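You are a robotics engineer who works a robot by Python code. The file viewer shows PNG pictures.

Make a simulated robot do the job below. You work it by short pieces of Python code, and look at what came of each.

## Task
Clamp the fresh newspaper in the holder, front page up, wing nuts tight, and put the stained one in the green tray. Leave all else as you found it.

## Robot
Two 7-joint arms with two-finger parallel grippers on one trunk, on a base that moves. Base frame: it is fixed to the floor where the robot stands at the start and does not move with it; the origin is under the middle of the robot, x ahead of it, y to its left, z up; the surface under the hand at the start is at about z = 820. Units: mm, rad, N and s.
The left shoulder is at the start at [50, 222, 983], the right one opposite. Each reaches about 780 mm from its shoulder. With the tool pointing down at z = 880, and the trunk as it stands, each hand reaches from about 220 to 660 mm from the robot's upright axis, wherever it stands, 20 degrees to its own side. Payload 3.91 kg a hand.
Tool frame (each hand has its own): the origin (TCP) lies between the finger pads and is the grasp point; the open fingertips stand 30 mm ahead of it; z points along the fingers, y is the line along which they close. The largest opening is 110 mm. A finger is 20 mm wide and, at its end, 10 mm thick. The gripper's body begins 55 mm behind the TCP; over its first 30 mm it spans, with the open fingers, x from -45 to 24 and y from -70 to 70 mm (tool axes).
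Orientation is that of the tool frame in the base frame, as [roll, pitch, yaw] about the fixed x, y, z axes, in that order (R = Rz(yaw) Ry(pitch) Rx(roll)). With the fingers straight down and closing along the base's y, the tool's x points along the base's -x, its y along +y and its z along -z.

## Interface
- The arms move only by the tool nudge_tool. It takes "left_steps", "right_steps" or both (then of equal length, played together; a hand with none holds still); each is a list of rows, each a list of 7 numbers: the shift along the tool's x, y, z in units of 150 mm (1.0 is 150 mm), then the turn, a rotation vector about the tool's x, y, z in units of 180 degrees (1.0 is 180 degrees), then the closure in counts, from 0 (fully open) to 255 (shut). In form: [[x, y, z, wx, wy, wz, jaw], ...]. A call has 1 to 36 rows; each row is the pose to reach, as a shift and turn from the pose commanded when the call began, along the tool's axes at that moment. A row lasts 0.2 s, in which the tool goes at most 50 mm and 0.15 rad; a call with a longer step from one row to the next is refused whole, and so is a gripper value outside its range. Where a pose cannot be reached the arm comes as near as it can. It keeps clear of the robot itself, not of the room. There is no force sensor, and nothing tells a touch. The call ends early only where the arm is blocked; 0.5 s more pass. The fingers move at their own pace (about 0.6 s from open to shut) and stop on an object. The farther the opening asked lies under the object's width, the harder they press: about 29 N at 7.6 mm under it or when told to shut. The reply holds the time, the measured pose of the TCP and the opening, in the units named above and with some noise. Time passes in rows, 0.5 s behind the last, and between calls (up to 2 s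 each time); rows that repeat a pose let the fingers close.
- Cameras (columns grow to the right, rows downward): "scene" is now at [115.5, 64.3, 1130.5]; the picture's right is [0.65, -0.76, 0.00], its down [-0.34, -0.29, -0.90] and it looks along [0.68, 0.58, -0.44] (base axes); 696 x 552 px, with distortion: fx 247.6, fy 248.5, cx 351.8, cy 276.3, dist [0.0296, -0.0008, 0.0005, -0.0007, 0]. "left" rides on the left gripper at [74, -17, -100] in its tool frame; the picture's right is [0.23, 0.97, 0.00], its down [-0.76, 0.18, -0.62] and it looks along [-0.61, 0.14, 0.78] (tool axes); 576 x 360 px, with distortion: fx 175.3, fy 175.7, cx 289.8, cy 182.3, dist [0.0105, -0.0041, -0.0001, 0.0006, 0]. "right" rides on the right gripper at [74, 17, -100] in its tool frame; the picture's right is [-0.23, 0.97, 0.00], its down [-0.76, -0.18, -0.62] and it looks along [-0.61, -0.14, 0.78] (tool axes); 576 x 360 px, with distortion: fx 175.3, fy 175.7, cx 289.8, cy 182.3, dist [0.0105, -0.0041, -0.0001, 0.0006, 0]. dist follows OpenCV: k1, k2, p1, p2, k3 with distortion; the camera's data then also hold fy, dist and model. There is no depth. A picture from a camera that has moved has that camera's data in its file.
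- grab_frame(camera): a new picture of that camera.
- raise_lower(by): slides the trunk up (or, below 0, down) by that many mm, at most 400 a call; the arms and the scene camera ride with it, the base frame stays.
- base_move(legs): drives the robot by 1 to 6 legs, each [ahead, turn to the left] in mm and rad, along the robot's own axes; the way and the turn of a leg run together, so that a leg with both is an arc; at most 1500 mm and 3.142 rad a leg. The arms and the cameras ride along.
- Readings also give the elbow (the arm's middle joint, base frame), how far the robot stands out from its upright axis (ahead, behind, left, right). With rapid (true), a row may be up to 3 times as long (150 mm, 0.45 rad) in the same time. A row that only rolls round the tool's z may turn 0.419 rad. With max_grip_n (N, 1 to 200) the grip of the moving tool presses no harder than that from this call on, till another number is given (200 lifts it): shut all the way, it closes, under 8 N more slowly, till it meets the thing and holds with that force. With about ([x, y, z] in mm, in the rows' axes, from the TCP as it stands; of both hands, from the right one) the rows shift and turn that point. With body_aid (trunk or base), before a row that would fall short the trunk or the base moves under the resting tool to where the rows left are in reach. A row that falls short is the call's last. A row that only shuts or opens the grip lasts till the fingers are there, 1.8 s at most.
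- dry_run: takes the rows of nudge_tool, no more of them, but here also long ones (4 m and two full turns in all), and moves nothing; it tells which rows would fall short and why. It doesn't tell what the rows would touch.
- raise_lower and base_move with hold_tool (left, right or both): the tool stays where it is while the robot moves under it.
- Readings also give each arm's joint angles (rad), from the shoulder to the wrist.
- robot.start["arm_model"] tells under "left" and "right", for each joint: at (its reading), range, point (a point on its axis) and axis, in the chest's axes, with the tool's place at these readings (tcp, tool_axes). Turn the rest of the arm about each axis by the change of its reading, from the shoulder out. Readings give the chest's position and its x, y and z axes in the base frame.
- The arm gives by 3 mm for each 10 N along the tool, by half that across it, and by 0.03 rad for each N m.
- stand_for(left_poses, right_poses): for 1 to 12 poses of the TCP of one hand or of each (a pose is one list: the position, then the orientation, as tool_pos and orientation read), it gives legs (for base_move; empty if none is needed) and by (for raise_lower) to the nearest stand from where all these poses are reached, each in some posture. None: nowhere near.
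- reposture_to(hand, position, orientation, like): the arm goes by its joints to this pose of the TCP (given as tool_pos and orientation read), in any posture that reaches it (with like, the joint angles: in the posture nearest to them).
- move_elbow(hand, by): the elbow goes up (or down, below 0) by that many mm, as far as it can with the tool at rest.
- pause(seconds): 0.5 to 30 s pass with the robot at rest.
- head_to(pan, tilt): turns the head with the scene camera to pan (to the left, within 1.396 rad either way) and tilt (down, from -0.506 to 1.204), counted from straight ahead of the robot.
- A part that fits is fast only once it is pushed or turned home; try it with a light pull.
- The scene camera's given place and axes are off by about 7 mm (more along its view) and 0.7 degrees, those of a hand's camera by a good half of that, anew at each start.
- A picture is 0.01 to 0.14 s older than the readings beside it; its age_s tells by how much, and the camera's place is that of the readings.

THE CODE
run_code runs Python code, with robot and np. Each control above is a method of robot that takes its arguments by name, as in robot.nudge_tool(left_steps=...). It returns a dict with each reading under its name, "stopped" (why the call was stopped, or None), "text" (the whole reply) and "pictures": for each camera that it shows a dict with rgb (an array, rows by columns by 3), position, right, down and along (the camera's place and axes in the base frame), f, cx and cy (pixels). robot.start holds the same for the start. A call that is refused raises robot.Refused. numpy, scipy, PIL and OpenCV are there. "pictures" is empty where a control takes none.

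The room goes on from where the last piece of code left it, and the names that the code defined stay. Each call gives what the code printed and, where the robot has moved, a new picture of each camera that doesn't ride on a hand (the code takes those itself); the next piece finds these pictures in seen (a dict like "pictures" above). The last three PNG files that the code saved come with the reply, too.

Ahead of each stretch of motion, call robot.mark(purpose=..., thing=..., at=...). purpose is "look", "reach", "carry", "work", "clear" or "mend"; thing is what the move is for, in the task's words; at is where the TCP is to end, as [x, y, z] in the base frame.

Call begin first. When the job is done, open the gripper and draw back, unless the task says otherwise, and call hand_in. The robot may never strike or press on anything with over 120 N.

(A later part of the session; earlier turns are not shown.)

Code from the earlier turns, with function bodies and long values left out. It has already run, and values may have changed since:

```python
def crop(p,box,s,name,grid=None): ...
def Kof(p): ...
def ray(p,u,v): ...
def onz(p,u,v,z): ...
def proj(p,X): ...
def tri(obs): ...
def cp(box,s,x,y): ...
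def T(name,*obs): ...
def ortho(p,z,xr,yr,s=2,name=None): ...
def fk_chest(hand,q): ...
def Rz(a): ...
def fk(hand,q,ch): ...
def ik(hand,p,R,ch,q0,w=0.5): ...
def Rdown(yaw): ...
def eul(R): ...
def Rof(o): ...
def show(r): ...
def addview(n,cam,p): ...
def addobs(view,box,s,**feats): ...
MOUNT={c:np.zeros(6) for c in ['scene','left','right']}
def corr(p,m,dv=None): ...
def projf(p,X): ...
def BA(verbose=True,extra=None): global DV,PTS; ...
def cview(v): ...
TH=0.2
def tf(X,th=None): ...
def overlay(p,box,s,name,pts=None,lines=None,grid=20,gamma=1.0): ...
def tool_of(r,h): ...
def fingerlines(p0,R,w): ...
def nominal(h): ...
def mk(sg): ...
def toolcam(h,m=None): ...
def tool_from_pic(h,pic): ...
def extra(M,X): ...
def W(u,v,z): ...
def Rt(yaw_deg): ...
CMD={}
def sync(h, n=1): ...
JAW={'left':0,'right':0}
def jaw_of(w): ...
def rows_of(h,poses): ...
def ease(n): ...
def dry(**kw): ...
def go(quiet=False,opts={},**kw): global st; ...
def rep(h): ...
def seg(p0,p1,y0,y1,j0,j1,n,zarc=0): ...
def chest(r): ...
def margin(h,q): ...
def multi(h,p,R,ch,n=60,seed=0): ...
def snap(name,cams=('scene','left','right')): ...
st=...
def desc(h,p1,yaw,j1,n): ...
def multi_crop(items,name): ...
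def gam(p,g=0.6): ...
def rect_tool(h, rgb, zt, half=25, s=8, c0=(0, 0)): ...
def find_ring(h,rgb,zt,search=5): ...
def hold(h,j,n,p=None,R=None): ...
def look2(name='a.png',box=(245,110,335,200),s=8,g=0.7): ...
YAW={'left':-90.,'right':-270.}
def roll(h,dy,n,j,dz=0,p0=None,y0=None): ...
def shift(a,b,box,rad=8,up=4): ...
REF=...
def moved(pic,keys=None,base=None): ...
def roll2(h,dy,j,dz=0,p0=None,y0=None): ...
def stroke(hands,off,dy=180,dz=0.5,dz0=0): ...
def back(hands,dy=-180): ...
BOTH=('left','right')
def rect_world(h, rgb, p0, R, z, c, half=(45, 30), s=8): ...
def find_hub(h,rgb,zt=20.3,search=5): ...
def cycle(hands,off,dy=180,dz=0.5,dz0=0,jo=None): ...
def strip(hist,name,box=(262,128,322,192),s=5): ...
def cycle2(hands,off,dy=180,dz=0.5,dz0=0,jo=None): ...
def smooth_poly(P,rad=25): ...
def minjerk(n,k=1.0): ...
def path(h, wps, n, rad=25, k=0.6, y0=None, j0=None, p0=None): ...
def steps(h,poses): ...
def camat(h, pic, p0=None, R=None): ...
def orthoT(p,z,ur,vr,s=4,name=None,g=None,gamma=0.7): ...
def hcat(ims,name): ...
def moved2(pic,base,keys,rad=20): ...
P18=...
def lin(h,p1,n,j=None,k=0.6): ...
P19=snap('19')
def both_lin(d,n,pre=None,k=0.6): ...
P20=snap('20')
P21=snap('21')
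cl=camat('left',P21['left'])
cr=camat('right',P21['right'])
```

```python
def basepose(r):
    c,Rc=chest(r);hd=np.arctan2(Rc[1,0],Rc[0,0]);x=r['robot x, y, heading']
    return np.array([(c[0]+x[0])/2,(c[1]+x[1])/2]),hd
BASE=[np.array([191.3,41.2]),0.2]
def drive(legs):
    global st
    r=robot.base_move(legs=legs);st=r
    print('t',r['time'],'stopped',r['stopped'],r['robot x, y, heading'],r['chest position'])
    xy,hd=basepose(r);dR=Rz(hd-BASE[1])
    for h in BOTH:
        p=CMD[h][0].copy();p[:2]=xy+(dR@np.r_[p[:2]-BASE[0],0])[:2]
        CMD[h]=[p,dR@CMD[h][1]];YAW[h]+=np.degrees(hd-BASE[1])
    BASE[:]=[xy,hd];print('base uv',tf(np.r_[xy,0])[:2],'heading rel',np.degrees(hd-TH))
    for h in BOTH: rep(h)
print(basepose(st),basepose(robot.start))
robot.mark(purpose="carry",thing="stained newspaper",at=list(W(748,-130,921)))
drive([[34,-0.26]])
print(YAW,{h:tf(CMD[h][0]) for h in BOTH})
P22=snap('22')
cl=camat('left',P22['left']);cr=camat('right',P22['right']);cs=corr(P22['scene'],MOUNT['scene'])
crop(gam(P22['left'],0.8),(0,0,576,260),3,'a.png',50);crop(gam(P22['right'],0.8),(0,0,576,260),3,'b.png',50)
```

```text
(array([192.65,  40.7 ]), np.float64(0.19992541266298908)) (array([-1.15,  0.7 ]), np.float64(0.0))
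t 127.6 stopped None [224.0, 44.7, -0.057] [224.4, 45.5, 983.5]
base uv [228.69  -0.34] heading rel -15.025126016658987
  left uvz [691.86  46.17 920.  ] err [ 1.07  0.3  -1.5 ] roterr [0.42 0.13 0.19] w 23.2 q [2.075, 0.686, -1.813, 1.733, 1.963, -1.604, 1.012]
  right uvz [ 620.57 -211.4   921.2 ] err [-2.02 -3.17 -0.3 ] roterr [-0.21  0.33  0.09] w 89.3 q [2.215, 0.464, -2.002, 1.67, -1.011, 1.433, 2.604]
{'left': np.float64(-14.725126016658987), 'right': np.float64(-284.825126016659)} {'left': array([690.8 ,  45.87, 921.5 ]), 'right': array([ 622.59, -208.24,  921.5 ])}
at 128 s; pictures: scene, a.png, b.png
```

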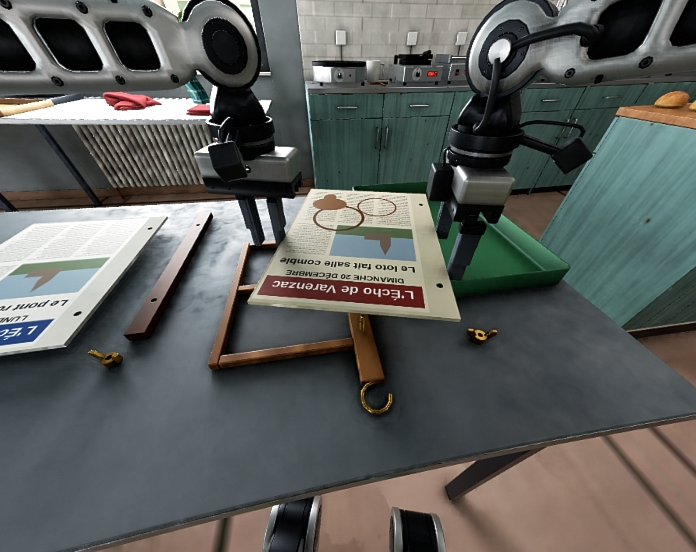

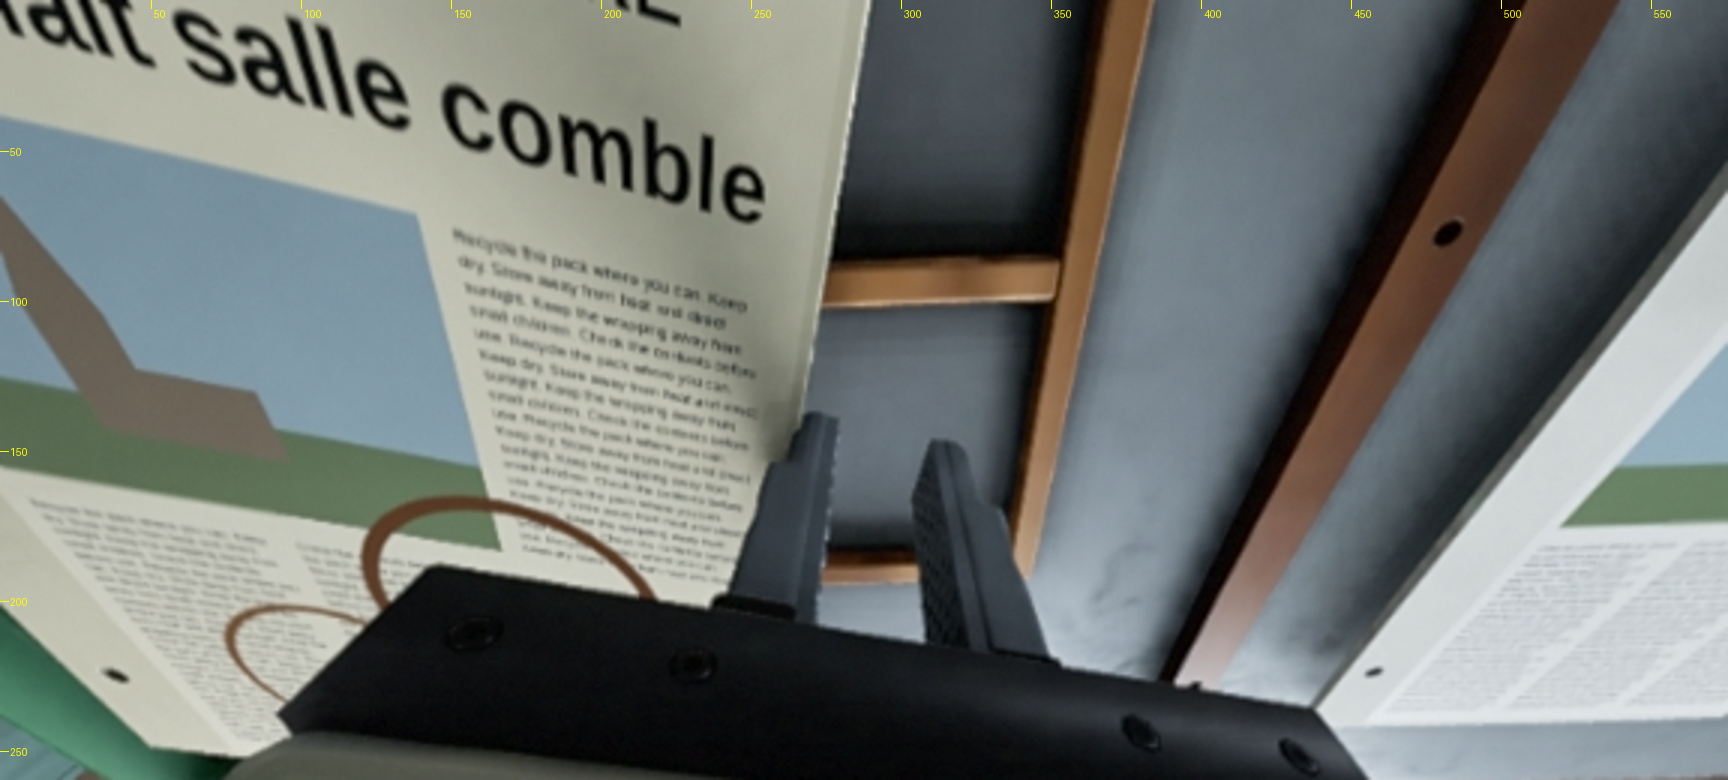

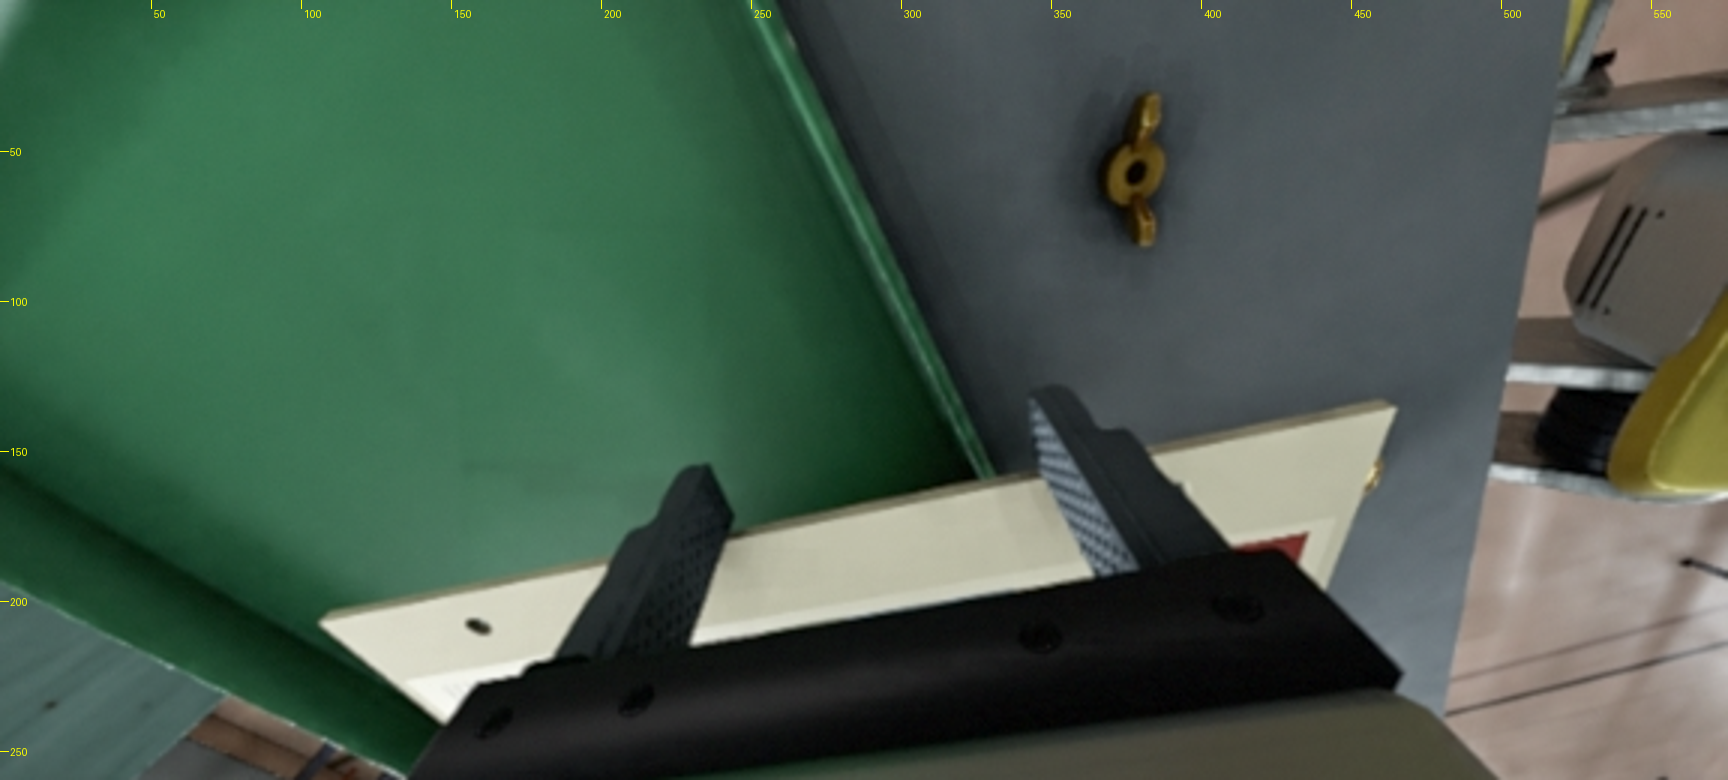

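```python
print('nut R',tf(onz(cr,1136/3-.5,173/3-.5,831)),'bar hole',tf(onz(cl,1449/3-.5,233/3-.5,833)))
def rigid(wps,n,rad=25,k=0.6):
    # wps: (midpoint, extra yaw deg) for both hands together
    m0=(CMD['left'][0]+CMD['right'][0])/2
    pts,s,sk=smooth_poly([m0]+[w[0] for w in wps],rad);Y=[0]+[w[1] for w in wps];kw={h:[] for h in BOTH}
    for t in minjerk(n,k):
        d=t*s[-1];m=np.array([np.interp(d,s,pts[:,i]) for i in range(3)]);dR=Rz(np.radians(np.interp(d,sk,Y)))
        for h in BOTH: kw[h].append((m+dR@(CMD[h][0]-m0),dR@CMD[h][1],JAW[h]))
    return kw
def yaw_of(h):
    R=CMD[h][1];y=np.degrees(np.arctan2(-R[1,0],-R[0,0])-TH)
    return y+360*round((YAW[h]-y)/360)
dy=0.6+15.03-0.2
kw=rigid([(W(735,-245,921),dy-1),(W(743,-260.8,900),dy)],14,rad=[25])
print([steps(h,kw[h]) for h in BOTH])
d=dry(**kw)
if 'every row' in d['text']:
    go(**kw)
    for h in BOTH: YAW[h]=yaw_of(h)
    P23=snap('23')
    cl=camat('left',P23['left']);cr=camat('right',P23['right'])
    hcat([orthoT(cl,857.5,(640,810),(-180,-80),5),orthoT(cr,857.5,(590,980),(-450,-350),2.5)],'a.png')
    crop(gam(P23['left'],0.8),(140,0,440,220),4,'b.png',50);crop(gam(P23['right'],0.8),(0,0,576,260),3,'c.png',50)
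    print({h:tf(CMD[h][0]) for h in BOTH},YAW)
```

```text
nut R [ 523.56 -225.25  831.  ] bar hole [651.08 218.27 833.  ]
[(np.float64(22.3), 0.034), (np.float64(27.0), 0.034)]
every row is in reach
t 130.8 stopped None
  left uvz [ 741.67 -128.92  899.3 ] err [-0.4   0.34 -0.7 ] roterr [ 0.49  0.06 -0.04] w 23.4 q [1.909, 0.052, -1.81, 0.976, 1.969, -1.595, 1.159]
  right uvz [ 743.45 -394.97  899.3 ] err [-0.48 -2.63 -0.7 ] roterr [-0.17 -0.09 -0.16] w 89.3 q [1.916, 0.38, -2.014, 0.749, -1.134, 1.606, 1.602]
{'left': array([ 742.07, -129.25,  900.  ]), 'right': array([ 743.93, -392.35,  900.  ])} {'left': np.float64(0.7048739833410149), 'right': np.float64(-269.395126016659)}
at 131 s; pictures: scene, a.png, b.png, c.png
```

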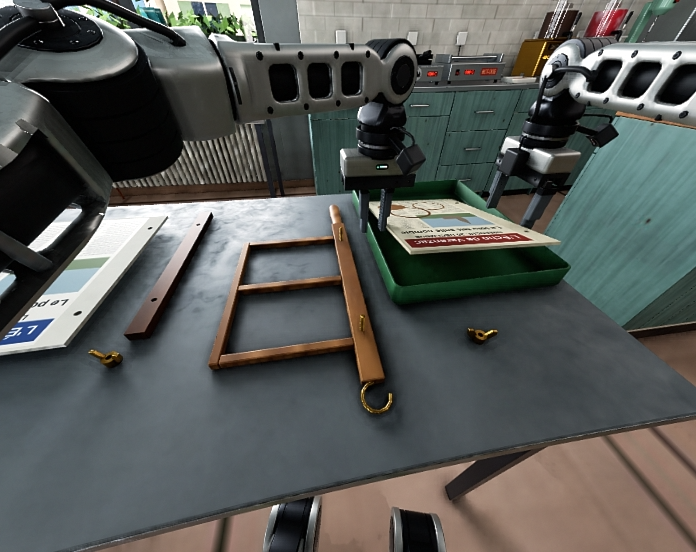

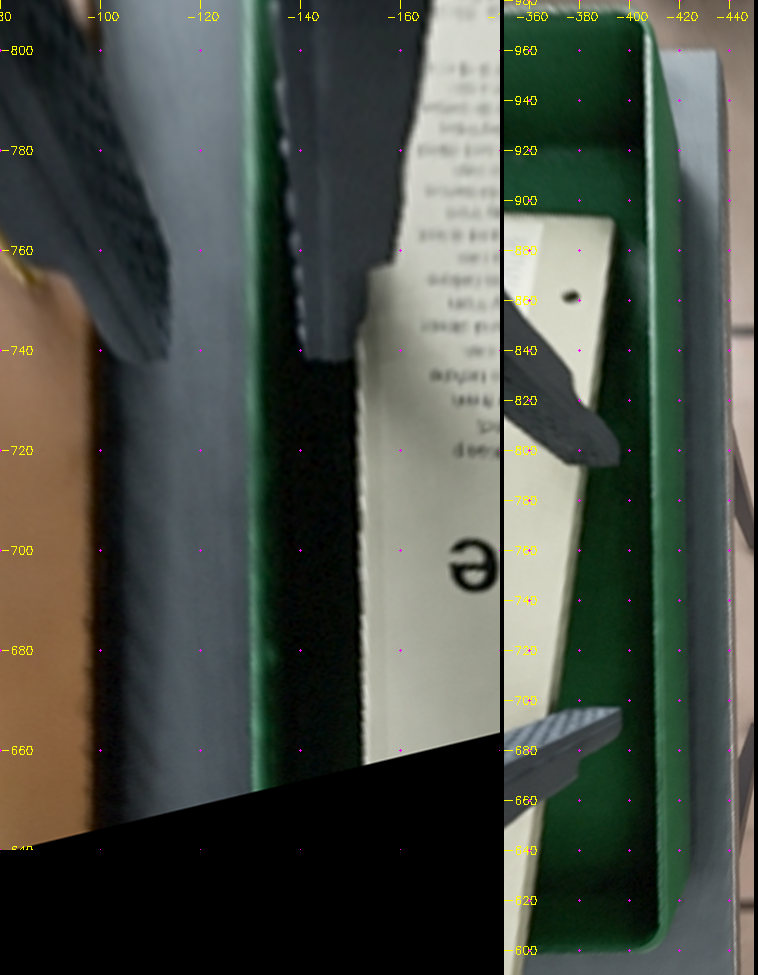

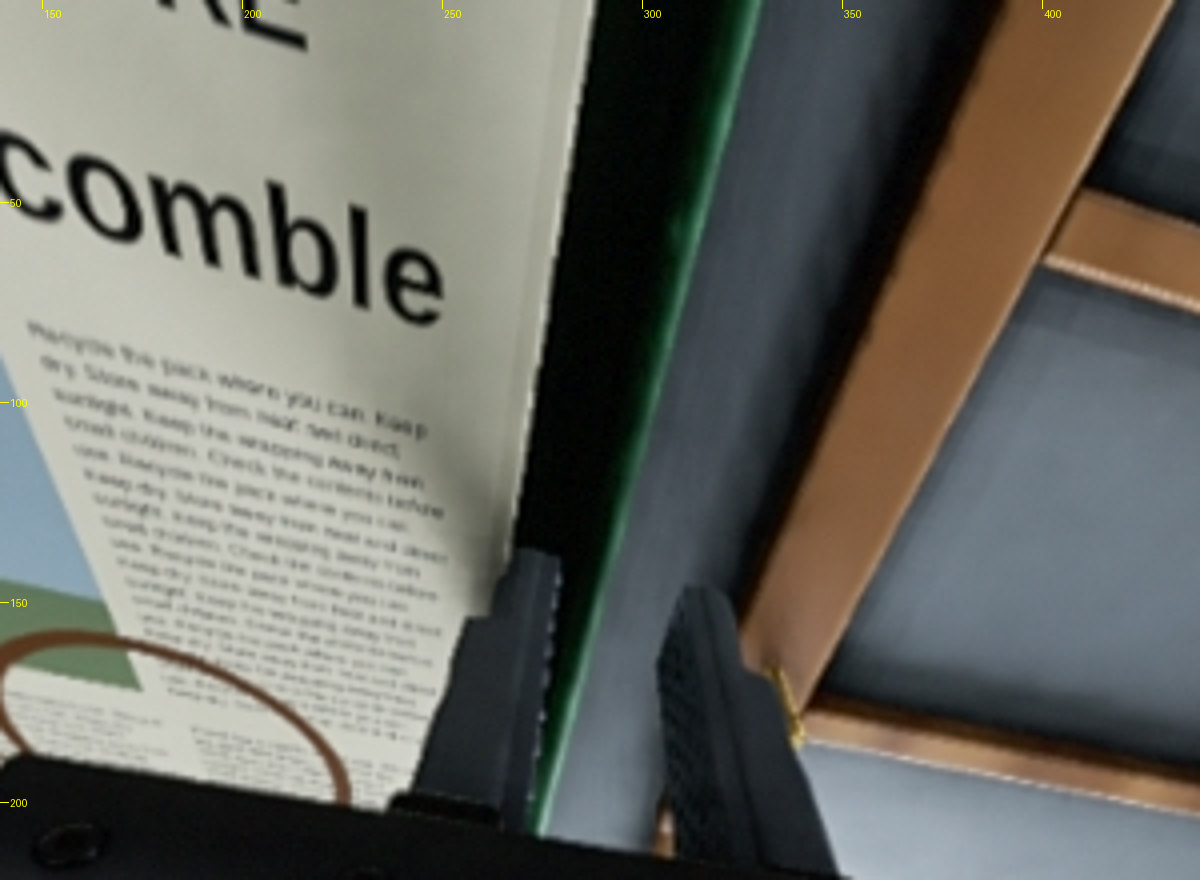

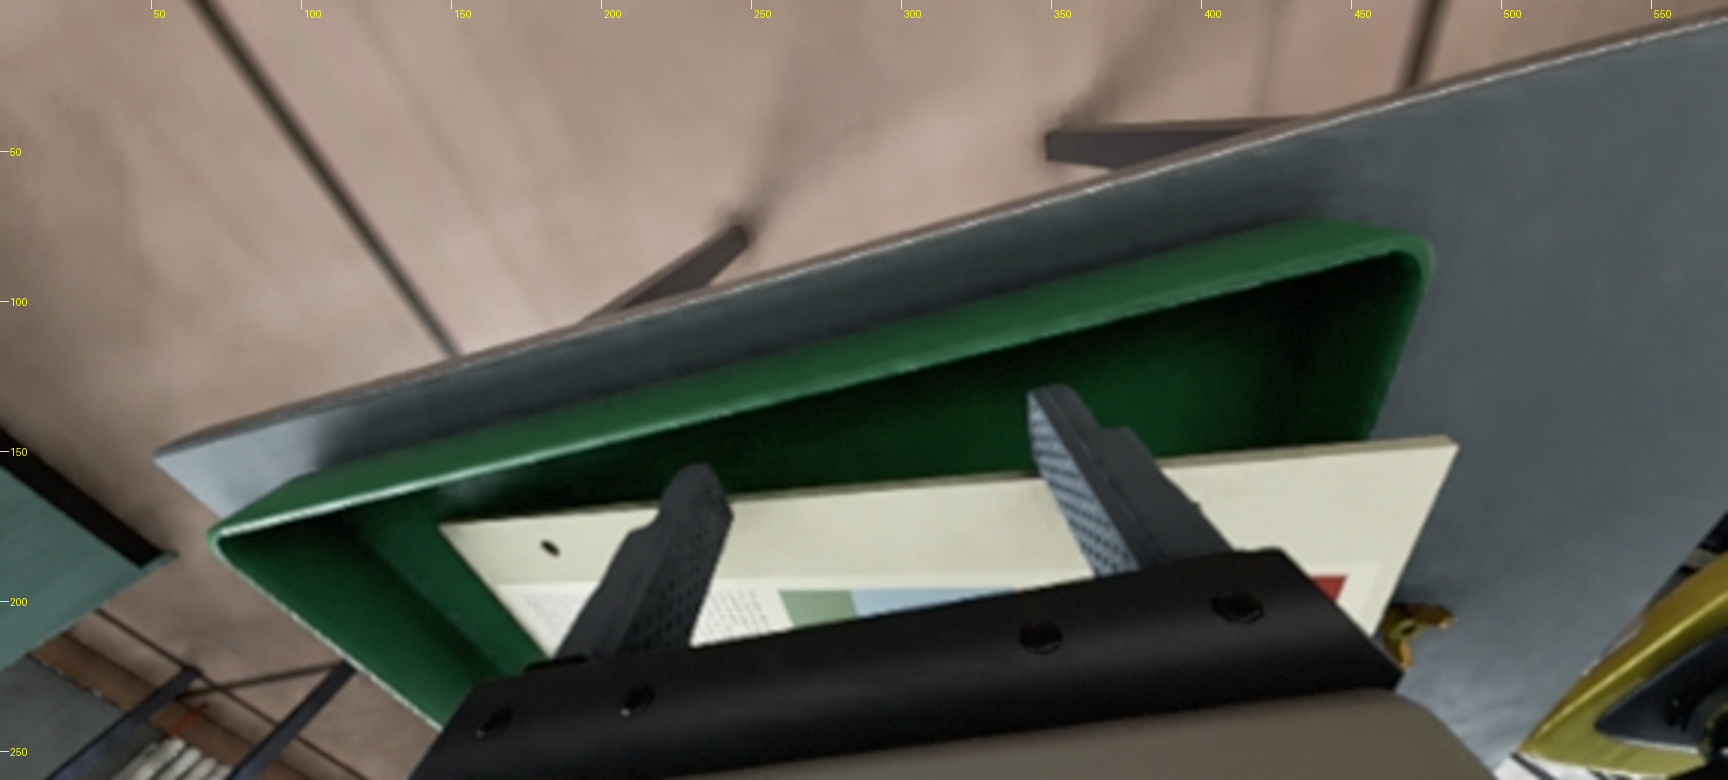

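```python
def onv(p,u_,v_,vv):
    o,d=ray(p,u_,v_);o=tf(o);d=tf(d);return o+d*(vv-o[1])/d[1]
print('far corner',onv(cr,440/3-.5,523/3-.5,-381.5),'near corner',onv(cr,1460/3-.5,447/3-.5,-385))
cs=corr(P23['scene'],MOUNT['scene'])
crop(gam(P23['scene']),(340,160,580,310),6,'a.png',10)
o=robot.grab_frame(camera='right')['pictures']['right']
print(shift(P23['right']['rgb'],o['rgb'],(140,165,200,195)))
hcat([orthoT(cr,857.5,(590,980),(-450,-350),3),orthoT(cl,857.5,(640,810),(-180,-80),6,gamma=0.45)],'b.png')
```

```text
far corner [ 921.92 -381.5   830.08] near corner [ 620.2  -385.    902.57]
(array([-0.01, -0.  ]), 1.0)
at 131 s; pictures: a.png, b.png
```

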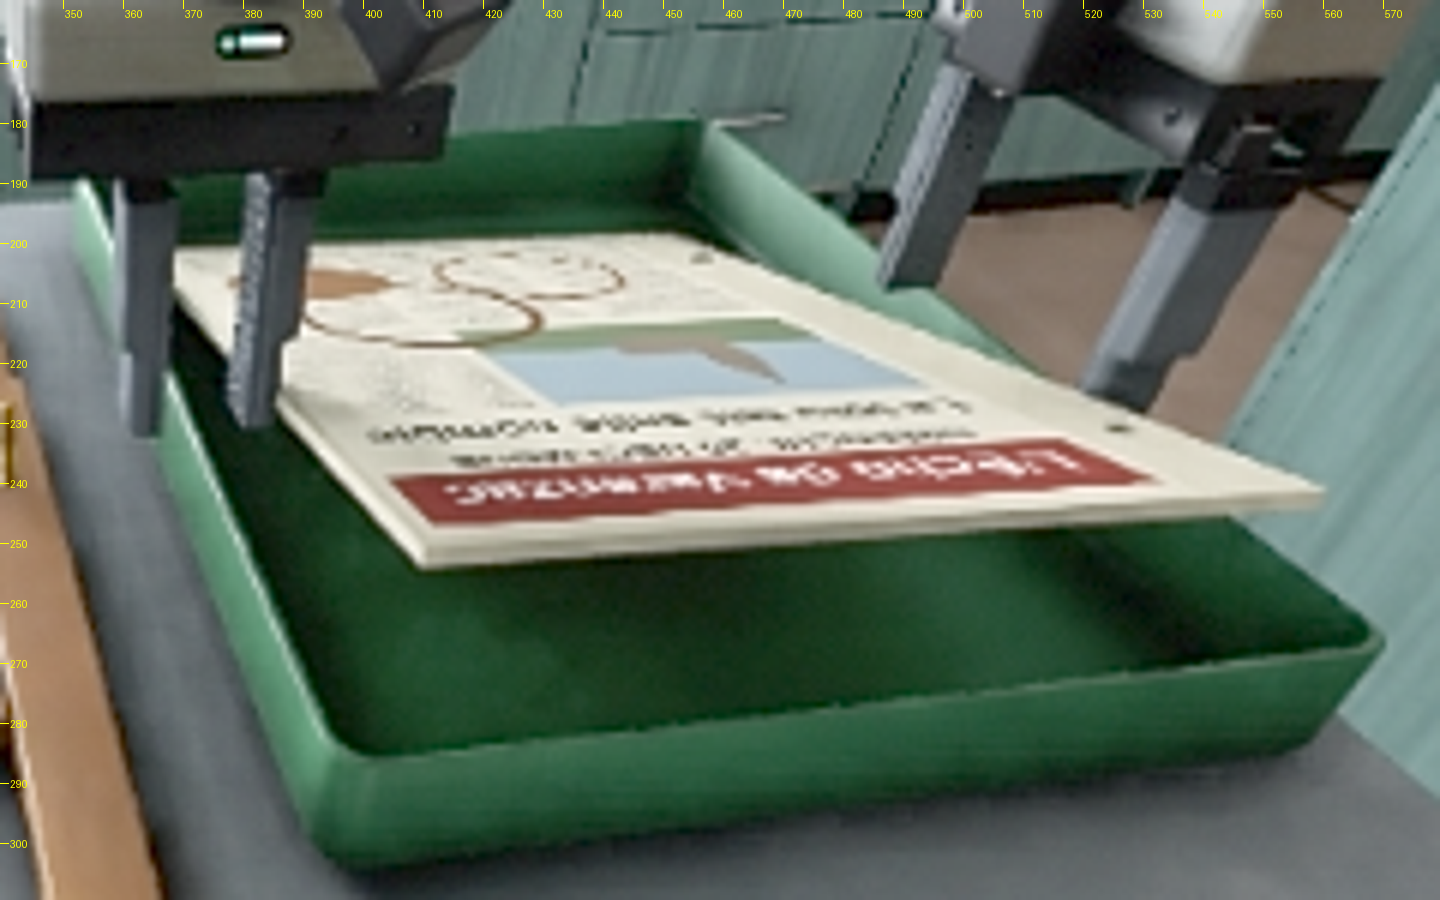

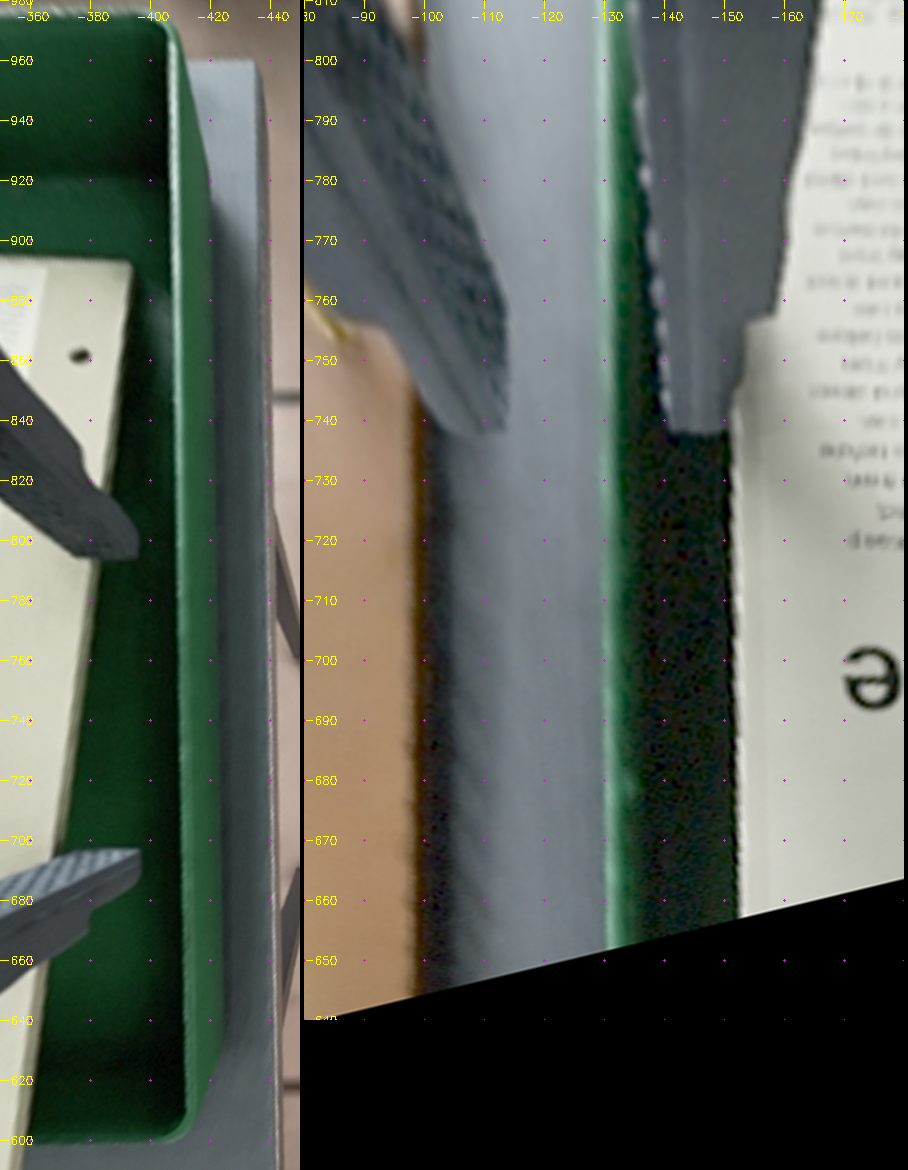

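```python
print('left near corner',onv(cs,*cp((340,160),6,422,562),-152),'right near',onv(cs,*cp((340,160),6,1326,492),-385))
kw=both_lin((3,0,-43.5),9)
robot.mark(purpose="carry",thing="stained newspaper",at=list(kw['left'][-1][0]))
go(**kw)
P24=snap('24')
crop(gam(P24['scene']),(340,160,580,310),6,'a.png',10)
crop(gam(P24['left'],0.6),(140,0,440,220),4,'b.png',50);crop(gam(P24['right'],0.6),(0,0,576,260),3,'c.png',50)
```

```text
left near corner [ 615.61 -152.    900.97] right near [ 614.09 -385.    897.36]
t 132.9 stopped None
  left uvz [ 744.91 -129.57  857.6 ] err [-0.16 -0.32  1.1 ] roterr [ 0.32 -0.11  0.02] w 23.8 q [1.85, 0.061, -1.855, 1.009, 1.948, -1.508, 1.169]
  right uvz [ 745.17 -395.53  858.6 ] err [-1.75 -3.18  2.1 ] roterr [-0.16 -0.61  0.47] w 88.9 q [1.857, 0.405, -2.019, 0.801, -1.155, 1.517, 1.618]
at 133 s; pictures: scene, a.png, b.png, c.png
```

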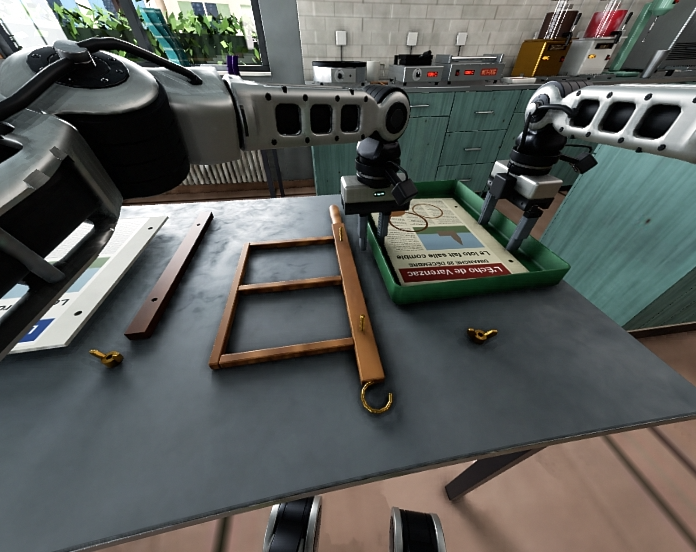

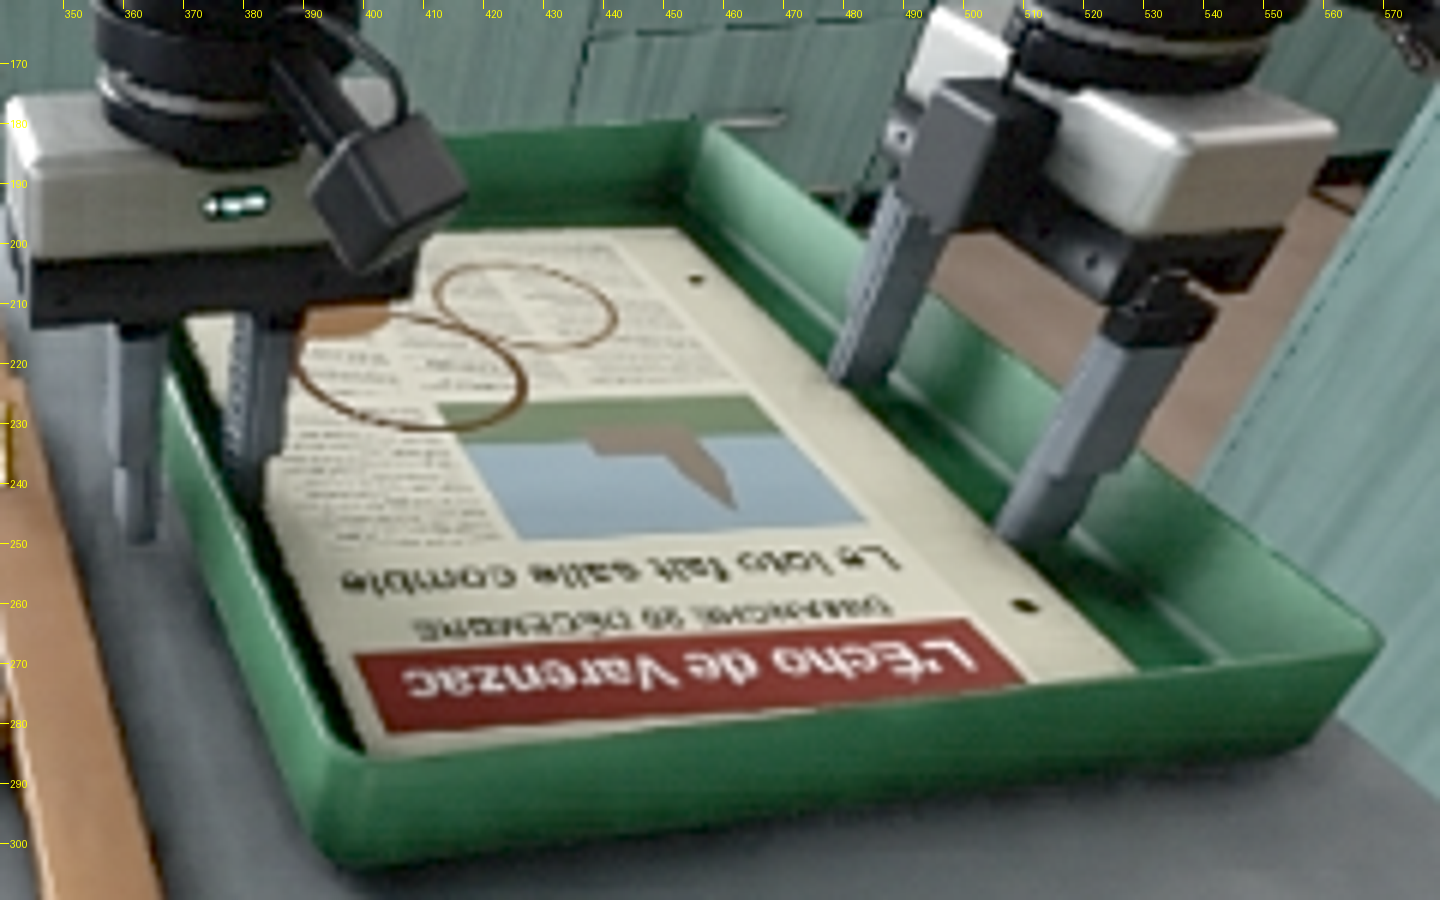

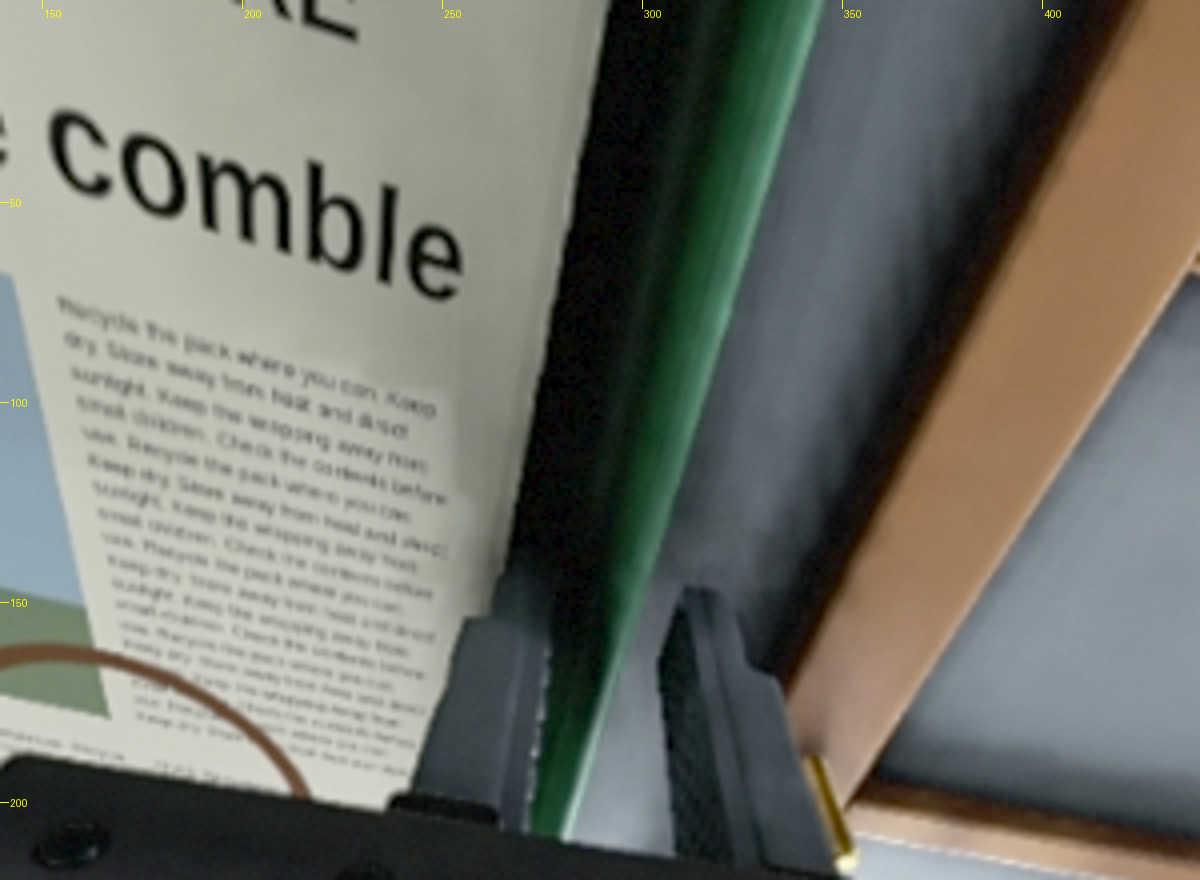

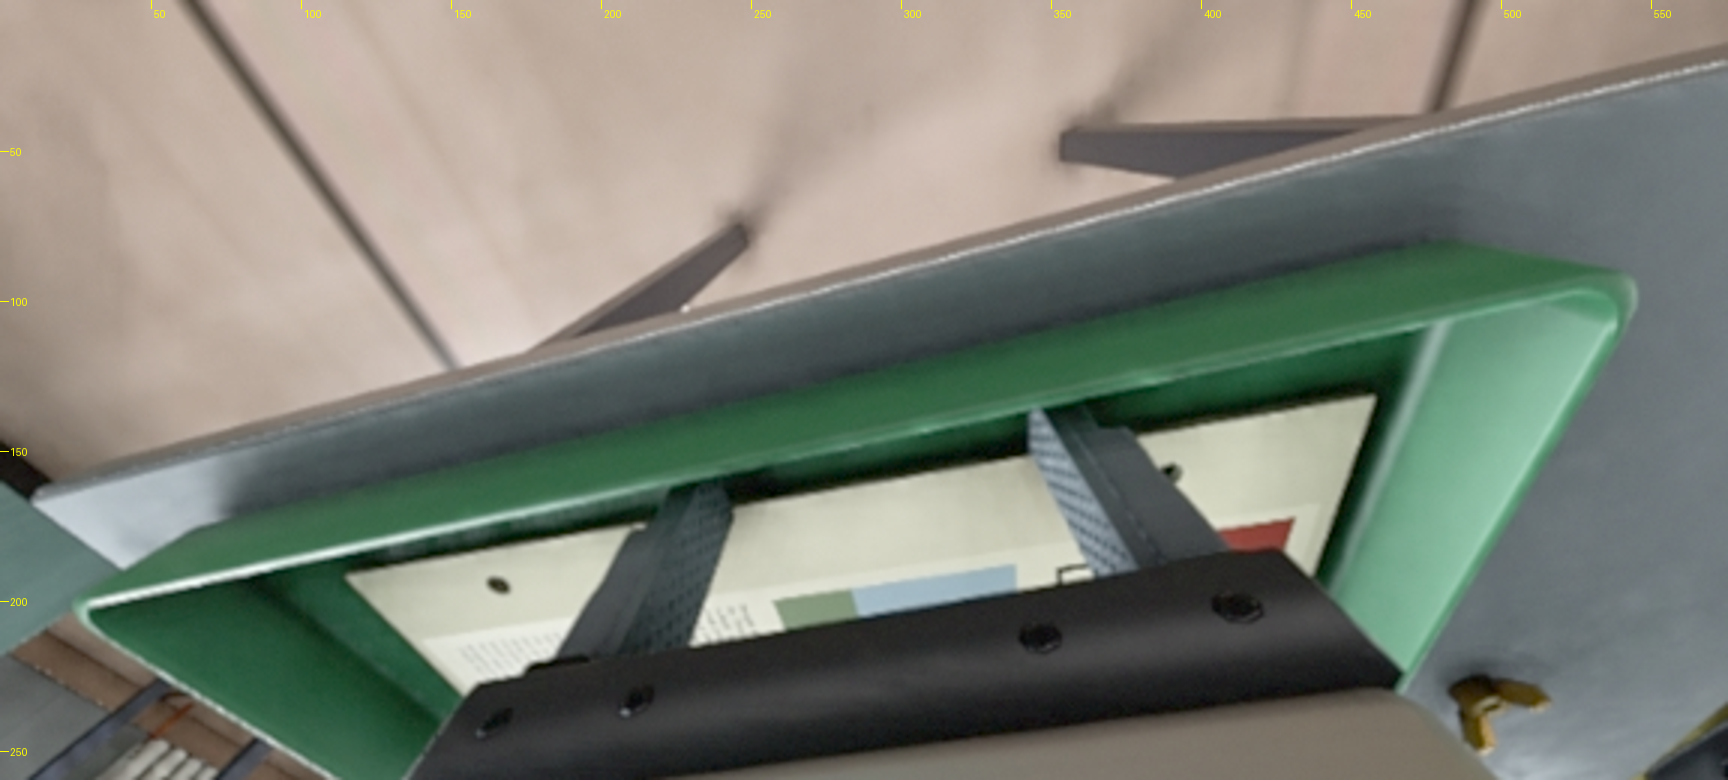

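```python
def robot_to_world(x,y,z,base=None):
    xy,hd=base or BASE;return np.r_[xy,0]+Rz(hd)@np.array([x,y,z],float)
def world_to_robot(p,base):
    xy,hd=base;return Rz(-hd)@(p-np.r_[xy,0])
B2=(W(230,112,0)[:2],TH+np.radians(15))
tl=robot_to_world(*world_to_robot(W(700,540,945),B2));tr=robot_to_world(*world_to_robot(W(700,262,945),B2))
print(tf(tl),tf(tr))
kw={}
a=CMD['left'][0]+W(0,4,0);b=CMD['right'][0]+W(0,-4,0)
kw['left']=[(CMD['left'][0]+W(0,2,0),CMD['left'][1],JAW['left']),(a,CMD['left'][1],JAW['left']),(a,CMD['left'][1],JAW['left'])]+[(a+np.array([0,0,50*t]),CMD['left'][1],JAW['left']) for t in minjerk(5)]
kw['right']=[(CMD['right'][0]+W(0,-2,0),CMD['right'][1],JAW['right']),(b,CMD['right'][1],JAW['right']),(b,CMD['right'][1],JAW['right'])]+[(b+np.array([0,0,50*t]),CMD['right'][1],JAW['right']) for t in minjerk(5)]
# blend: rise, then go on without a stop
kw['left']=kw['left'][:3]+path('left',[(a+np.array([0,0,62]),YAW['left'],JAW['left']),(tl,-120,0)],23,rad=[20],k=0.25,p0=a)
kw['right']=kw['right'][:3]+path('right',[(b+np.array([0,0,62]),YAW['right'],JAW['right']),(tr,-300,jaw_of(86))],23,rad=[20],k=0.25,p0=b)
print([steps(h,kw[h]) for h in BOTH]);print(np.array([np.r_[tf(x[0]),x[2]] for x in kw['left']]).round(0).tolist()[:12])
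d=dry(**kw)
if 'every row' in d['text']:
    robot.mark(purpose="clear",thing="stained newspaper",at=list(tl))
    go(**kw);YAW.update(left=-120,right=-300)
    P25=snap('25',('scene',));crop(gam(P25['scene']),(340,160,580,310),6,'a.png',10)
```

```text
[849.78 135.05 945.  ] [ 710.68 -105.65  945.  ]
[(np.float64(19.2), 0.148), (np.float64(19.9), 0.037)]
[[745.0, -127.0, 856.0, 199.0], [745.0, -125.0, 856.0, 199.0], [745.0, -125.0, 856.0, 199.0], [745.0, -125.0, 860.0, 199.0], [745.0, -125.0, 869.0, 199.0], [745.0, -125.0, 882.0, 199.0], [745.0, -125.0, 895.0, 199.0], [746.0, -122.0, 909.0, 199.0], [751.0, -110.0, 917.0, 195.0], [757.0, -96.0, 921.0, 183.0], [763.0, -80.0, 923.0, 170.0], [770.0, -63.0, 925.0, 157.0]]
every row is in reach
t 139.2 stopped None
  left uvz [851.06 133.89 945.9 ] err [ 1.28 -1.16  0.9 ] roterr [ 0.08 -0.09 -0.07] w 108.9 q [1.925, 0.576, -1.719, 0.918, 1.78, -1.787, -1.489]
  right uvz [ 708.01 -107.71  945.  ] err [-2.66 -2.06  0.  ] roterr [-0.27 -0.01  0.02] w 86.5 q [2.112, -0.003, -1.946, 1.054, -0.927, 1.553, 2.779]
at 139 s; pictures: scene, a.png
```

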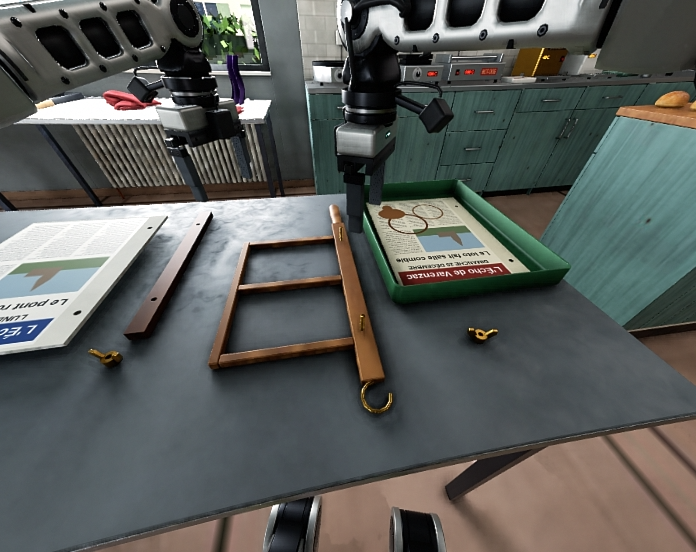

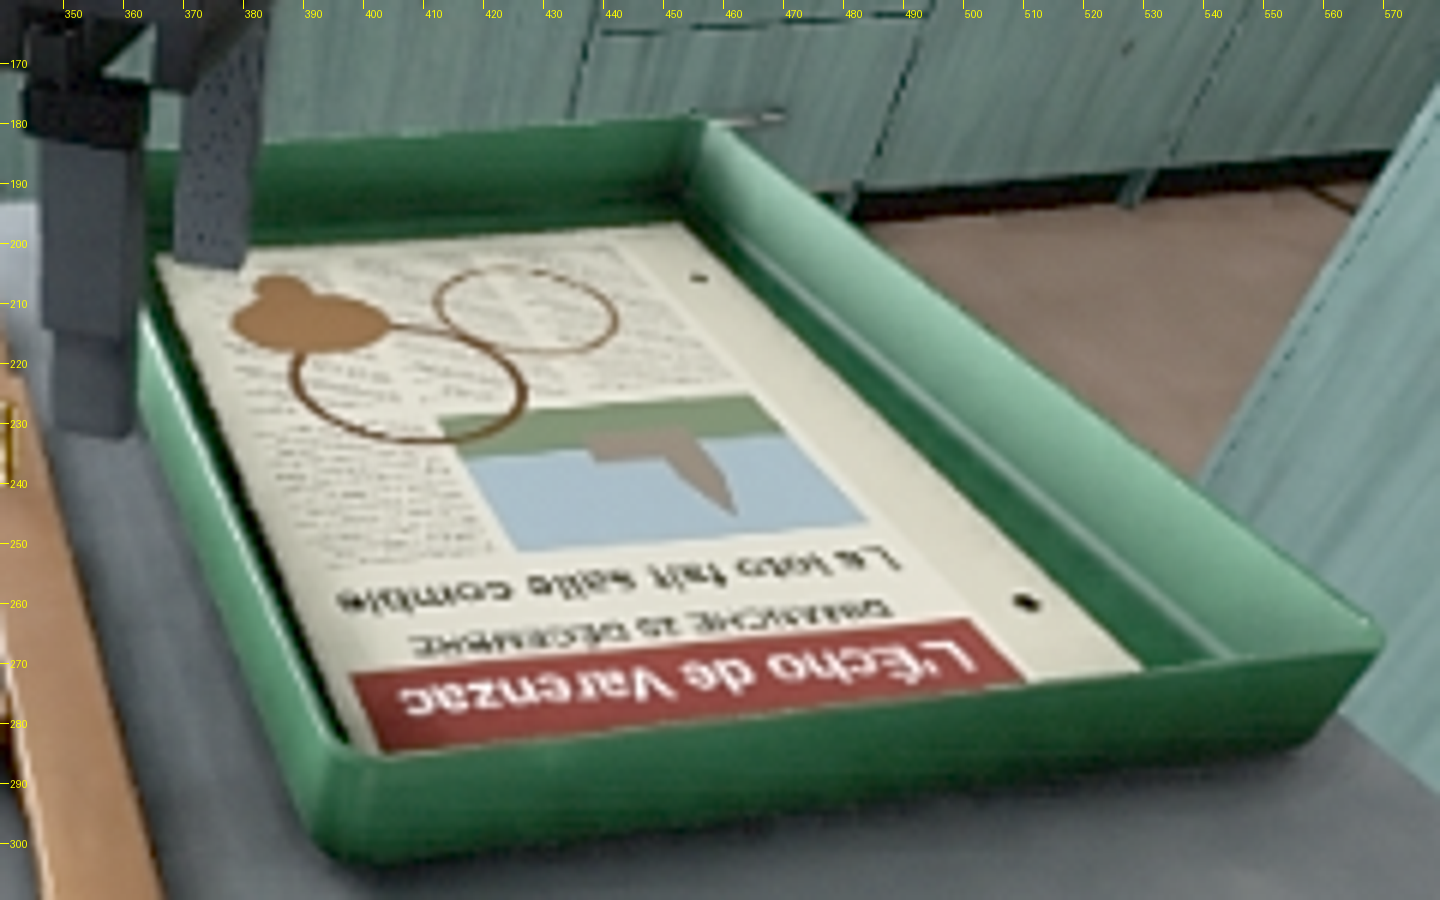

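```python
robot.mark(purpose="reach",thing="fresh newspaper",at=list(W(730,272,866)))
drive([[-217,0],[0,0.524],[219,0]])
r=robot.head_to(pan=-0.3,tilt=0.72);st=r
for h in BOTH: rep(h)
P26=snap('26')
for h in BOTH: print(h,tf(tool_from_pic(h,P26[h])[0]-CMD[h][0]),tf(fk(h,st[h+'_joint angles'],chest(st))[0]-CMD[h][0]))
cl=camat('left',P26['left']);cr=camat('right',P26['right']);cs=corr(P26['scene'],MOUNT['scene'])
crop(gam(P26['left'],0.9),(0,0,576,260),3,'a.png',50);crop(gam(P26['right'],0.9),(0,0,576,260),3,'b.png',50)
hcat([orthoT(cl,844.5,(540,920),(460,580),3,gamma=1),orthoT(cr,844.5,(540,920),(180,340),3,gamma=1)],'c.png')
```

```text
t 144.0 stopped None [198.6, 157.2, 0.48] [197.5, 157.0, 981.2]
base uv [225.31 114.62] heading rel 15.741378554274178
  left uvz [690.93 547.45 945.6 ] err [ 1.2  -1.22  0.6 ] roterr [-0.06 -0.03 -0.01] w 108.9 q [1.925, 0.576, -1.717, 0.92, 1.778, -1.787, -1.487]
  right uvz [691.81 267.9  944.1 ] err [-1.52 -2.79 -0.9 ] roterr [-0.11 -0.09  0.08] w 86.5 q [2.11, -0.005, -1.946, 1.051, -0.927, 1.553, 2.777]
  left uvz [691.64 548.93 944.9 ] err [ 1.91  0.27 -0.1 ] roterr [-0.    0.03 -0.12] w 108.9 q [1.925, 0.576, -1.717, 0.92, 1.778, -1.787, -1.487]
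  right uvz [690.82 269.02 944.1 ] err [-2.52 -1.67 -0.9 ] roterr [-0.11 -0.09  0.02] w 86.5 q [2.11, -0.005, -1.946, 1.051, -0.927, 1.553, 2.777]
left [0.77 0.1  0.16] [1.22 0.1  0.14]
right [-2.73 -1.57 -1.1 ] [-1.08 -2.23 -1.  ]
at 145 s; pictures: scene, a.png, b.png, c.png
```

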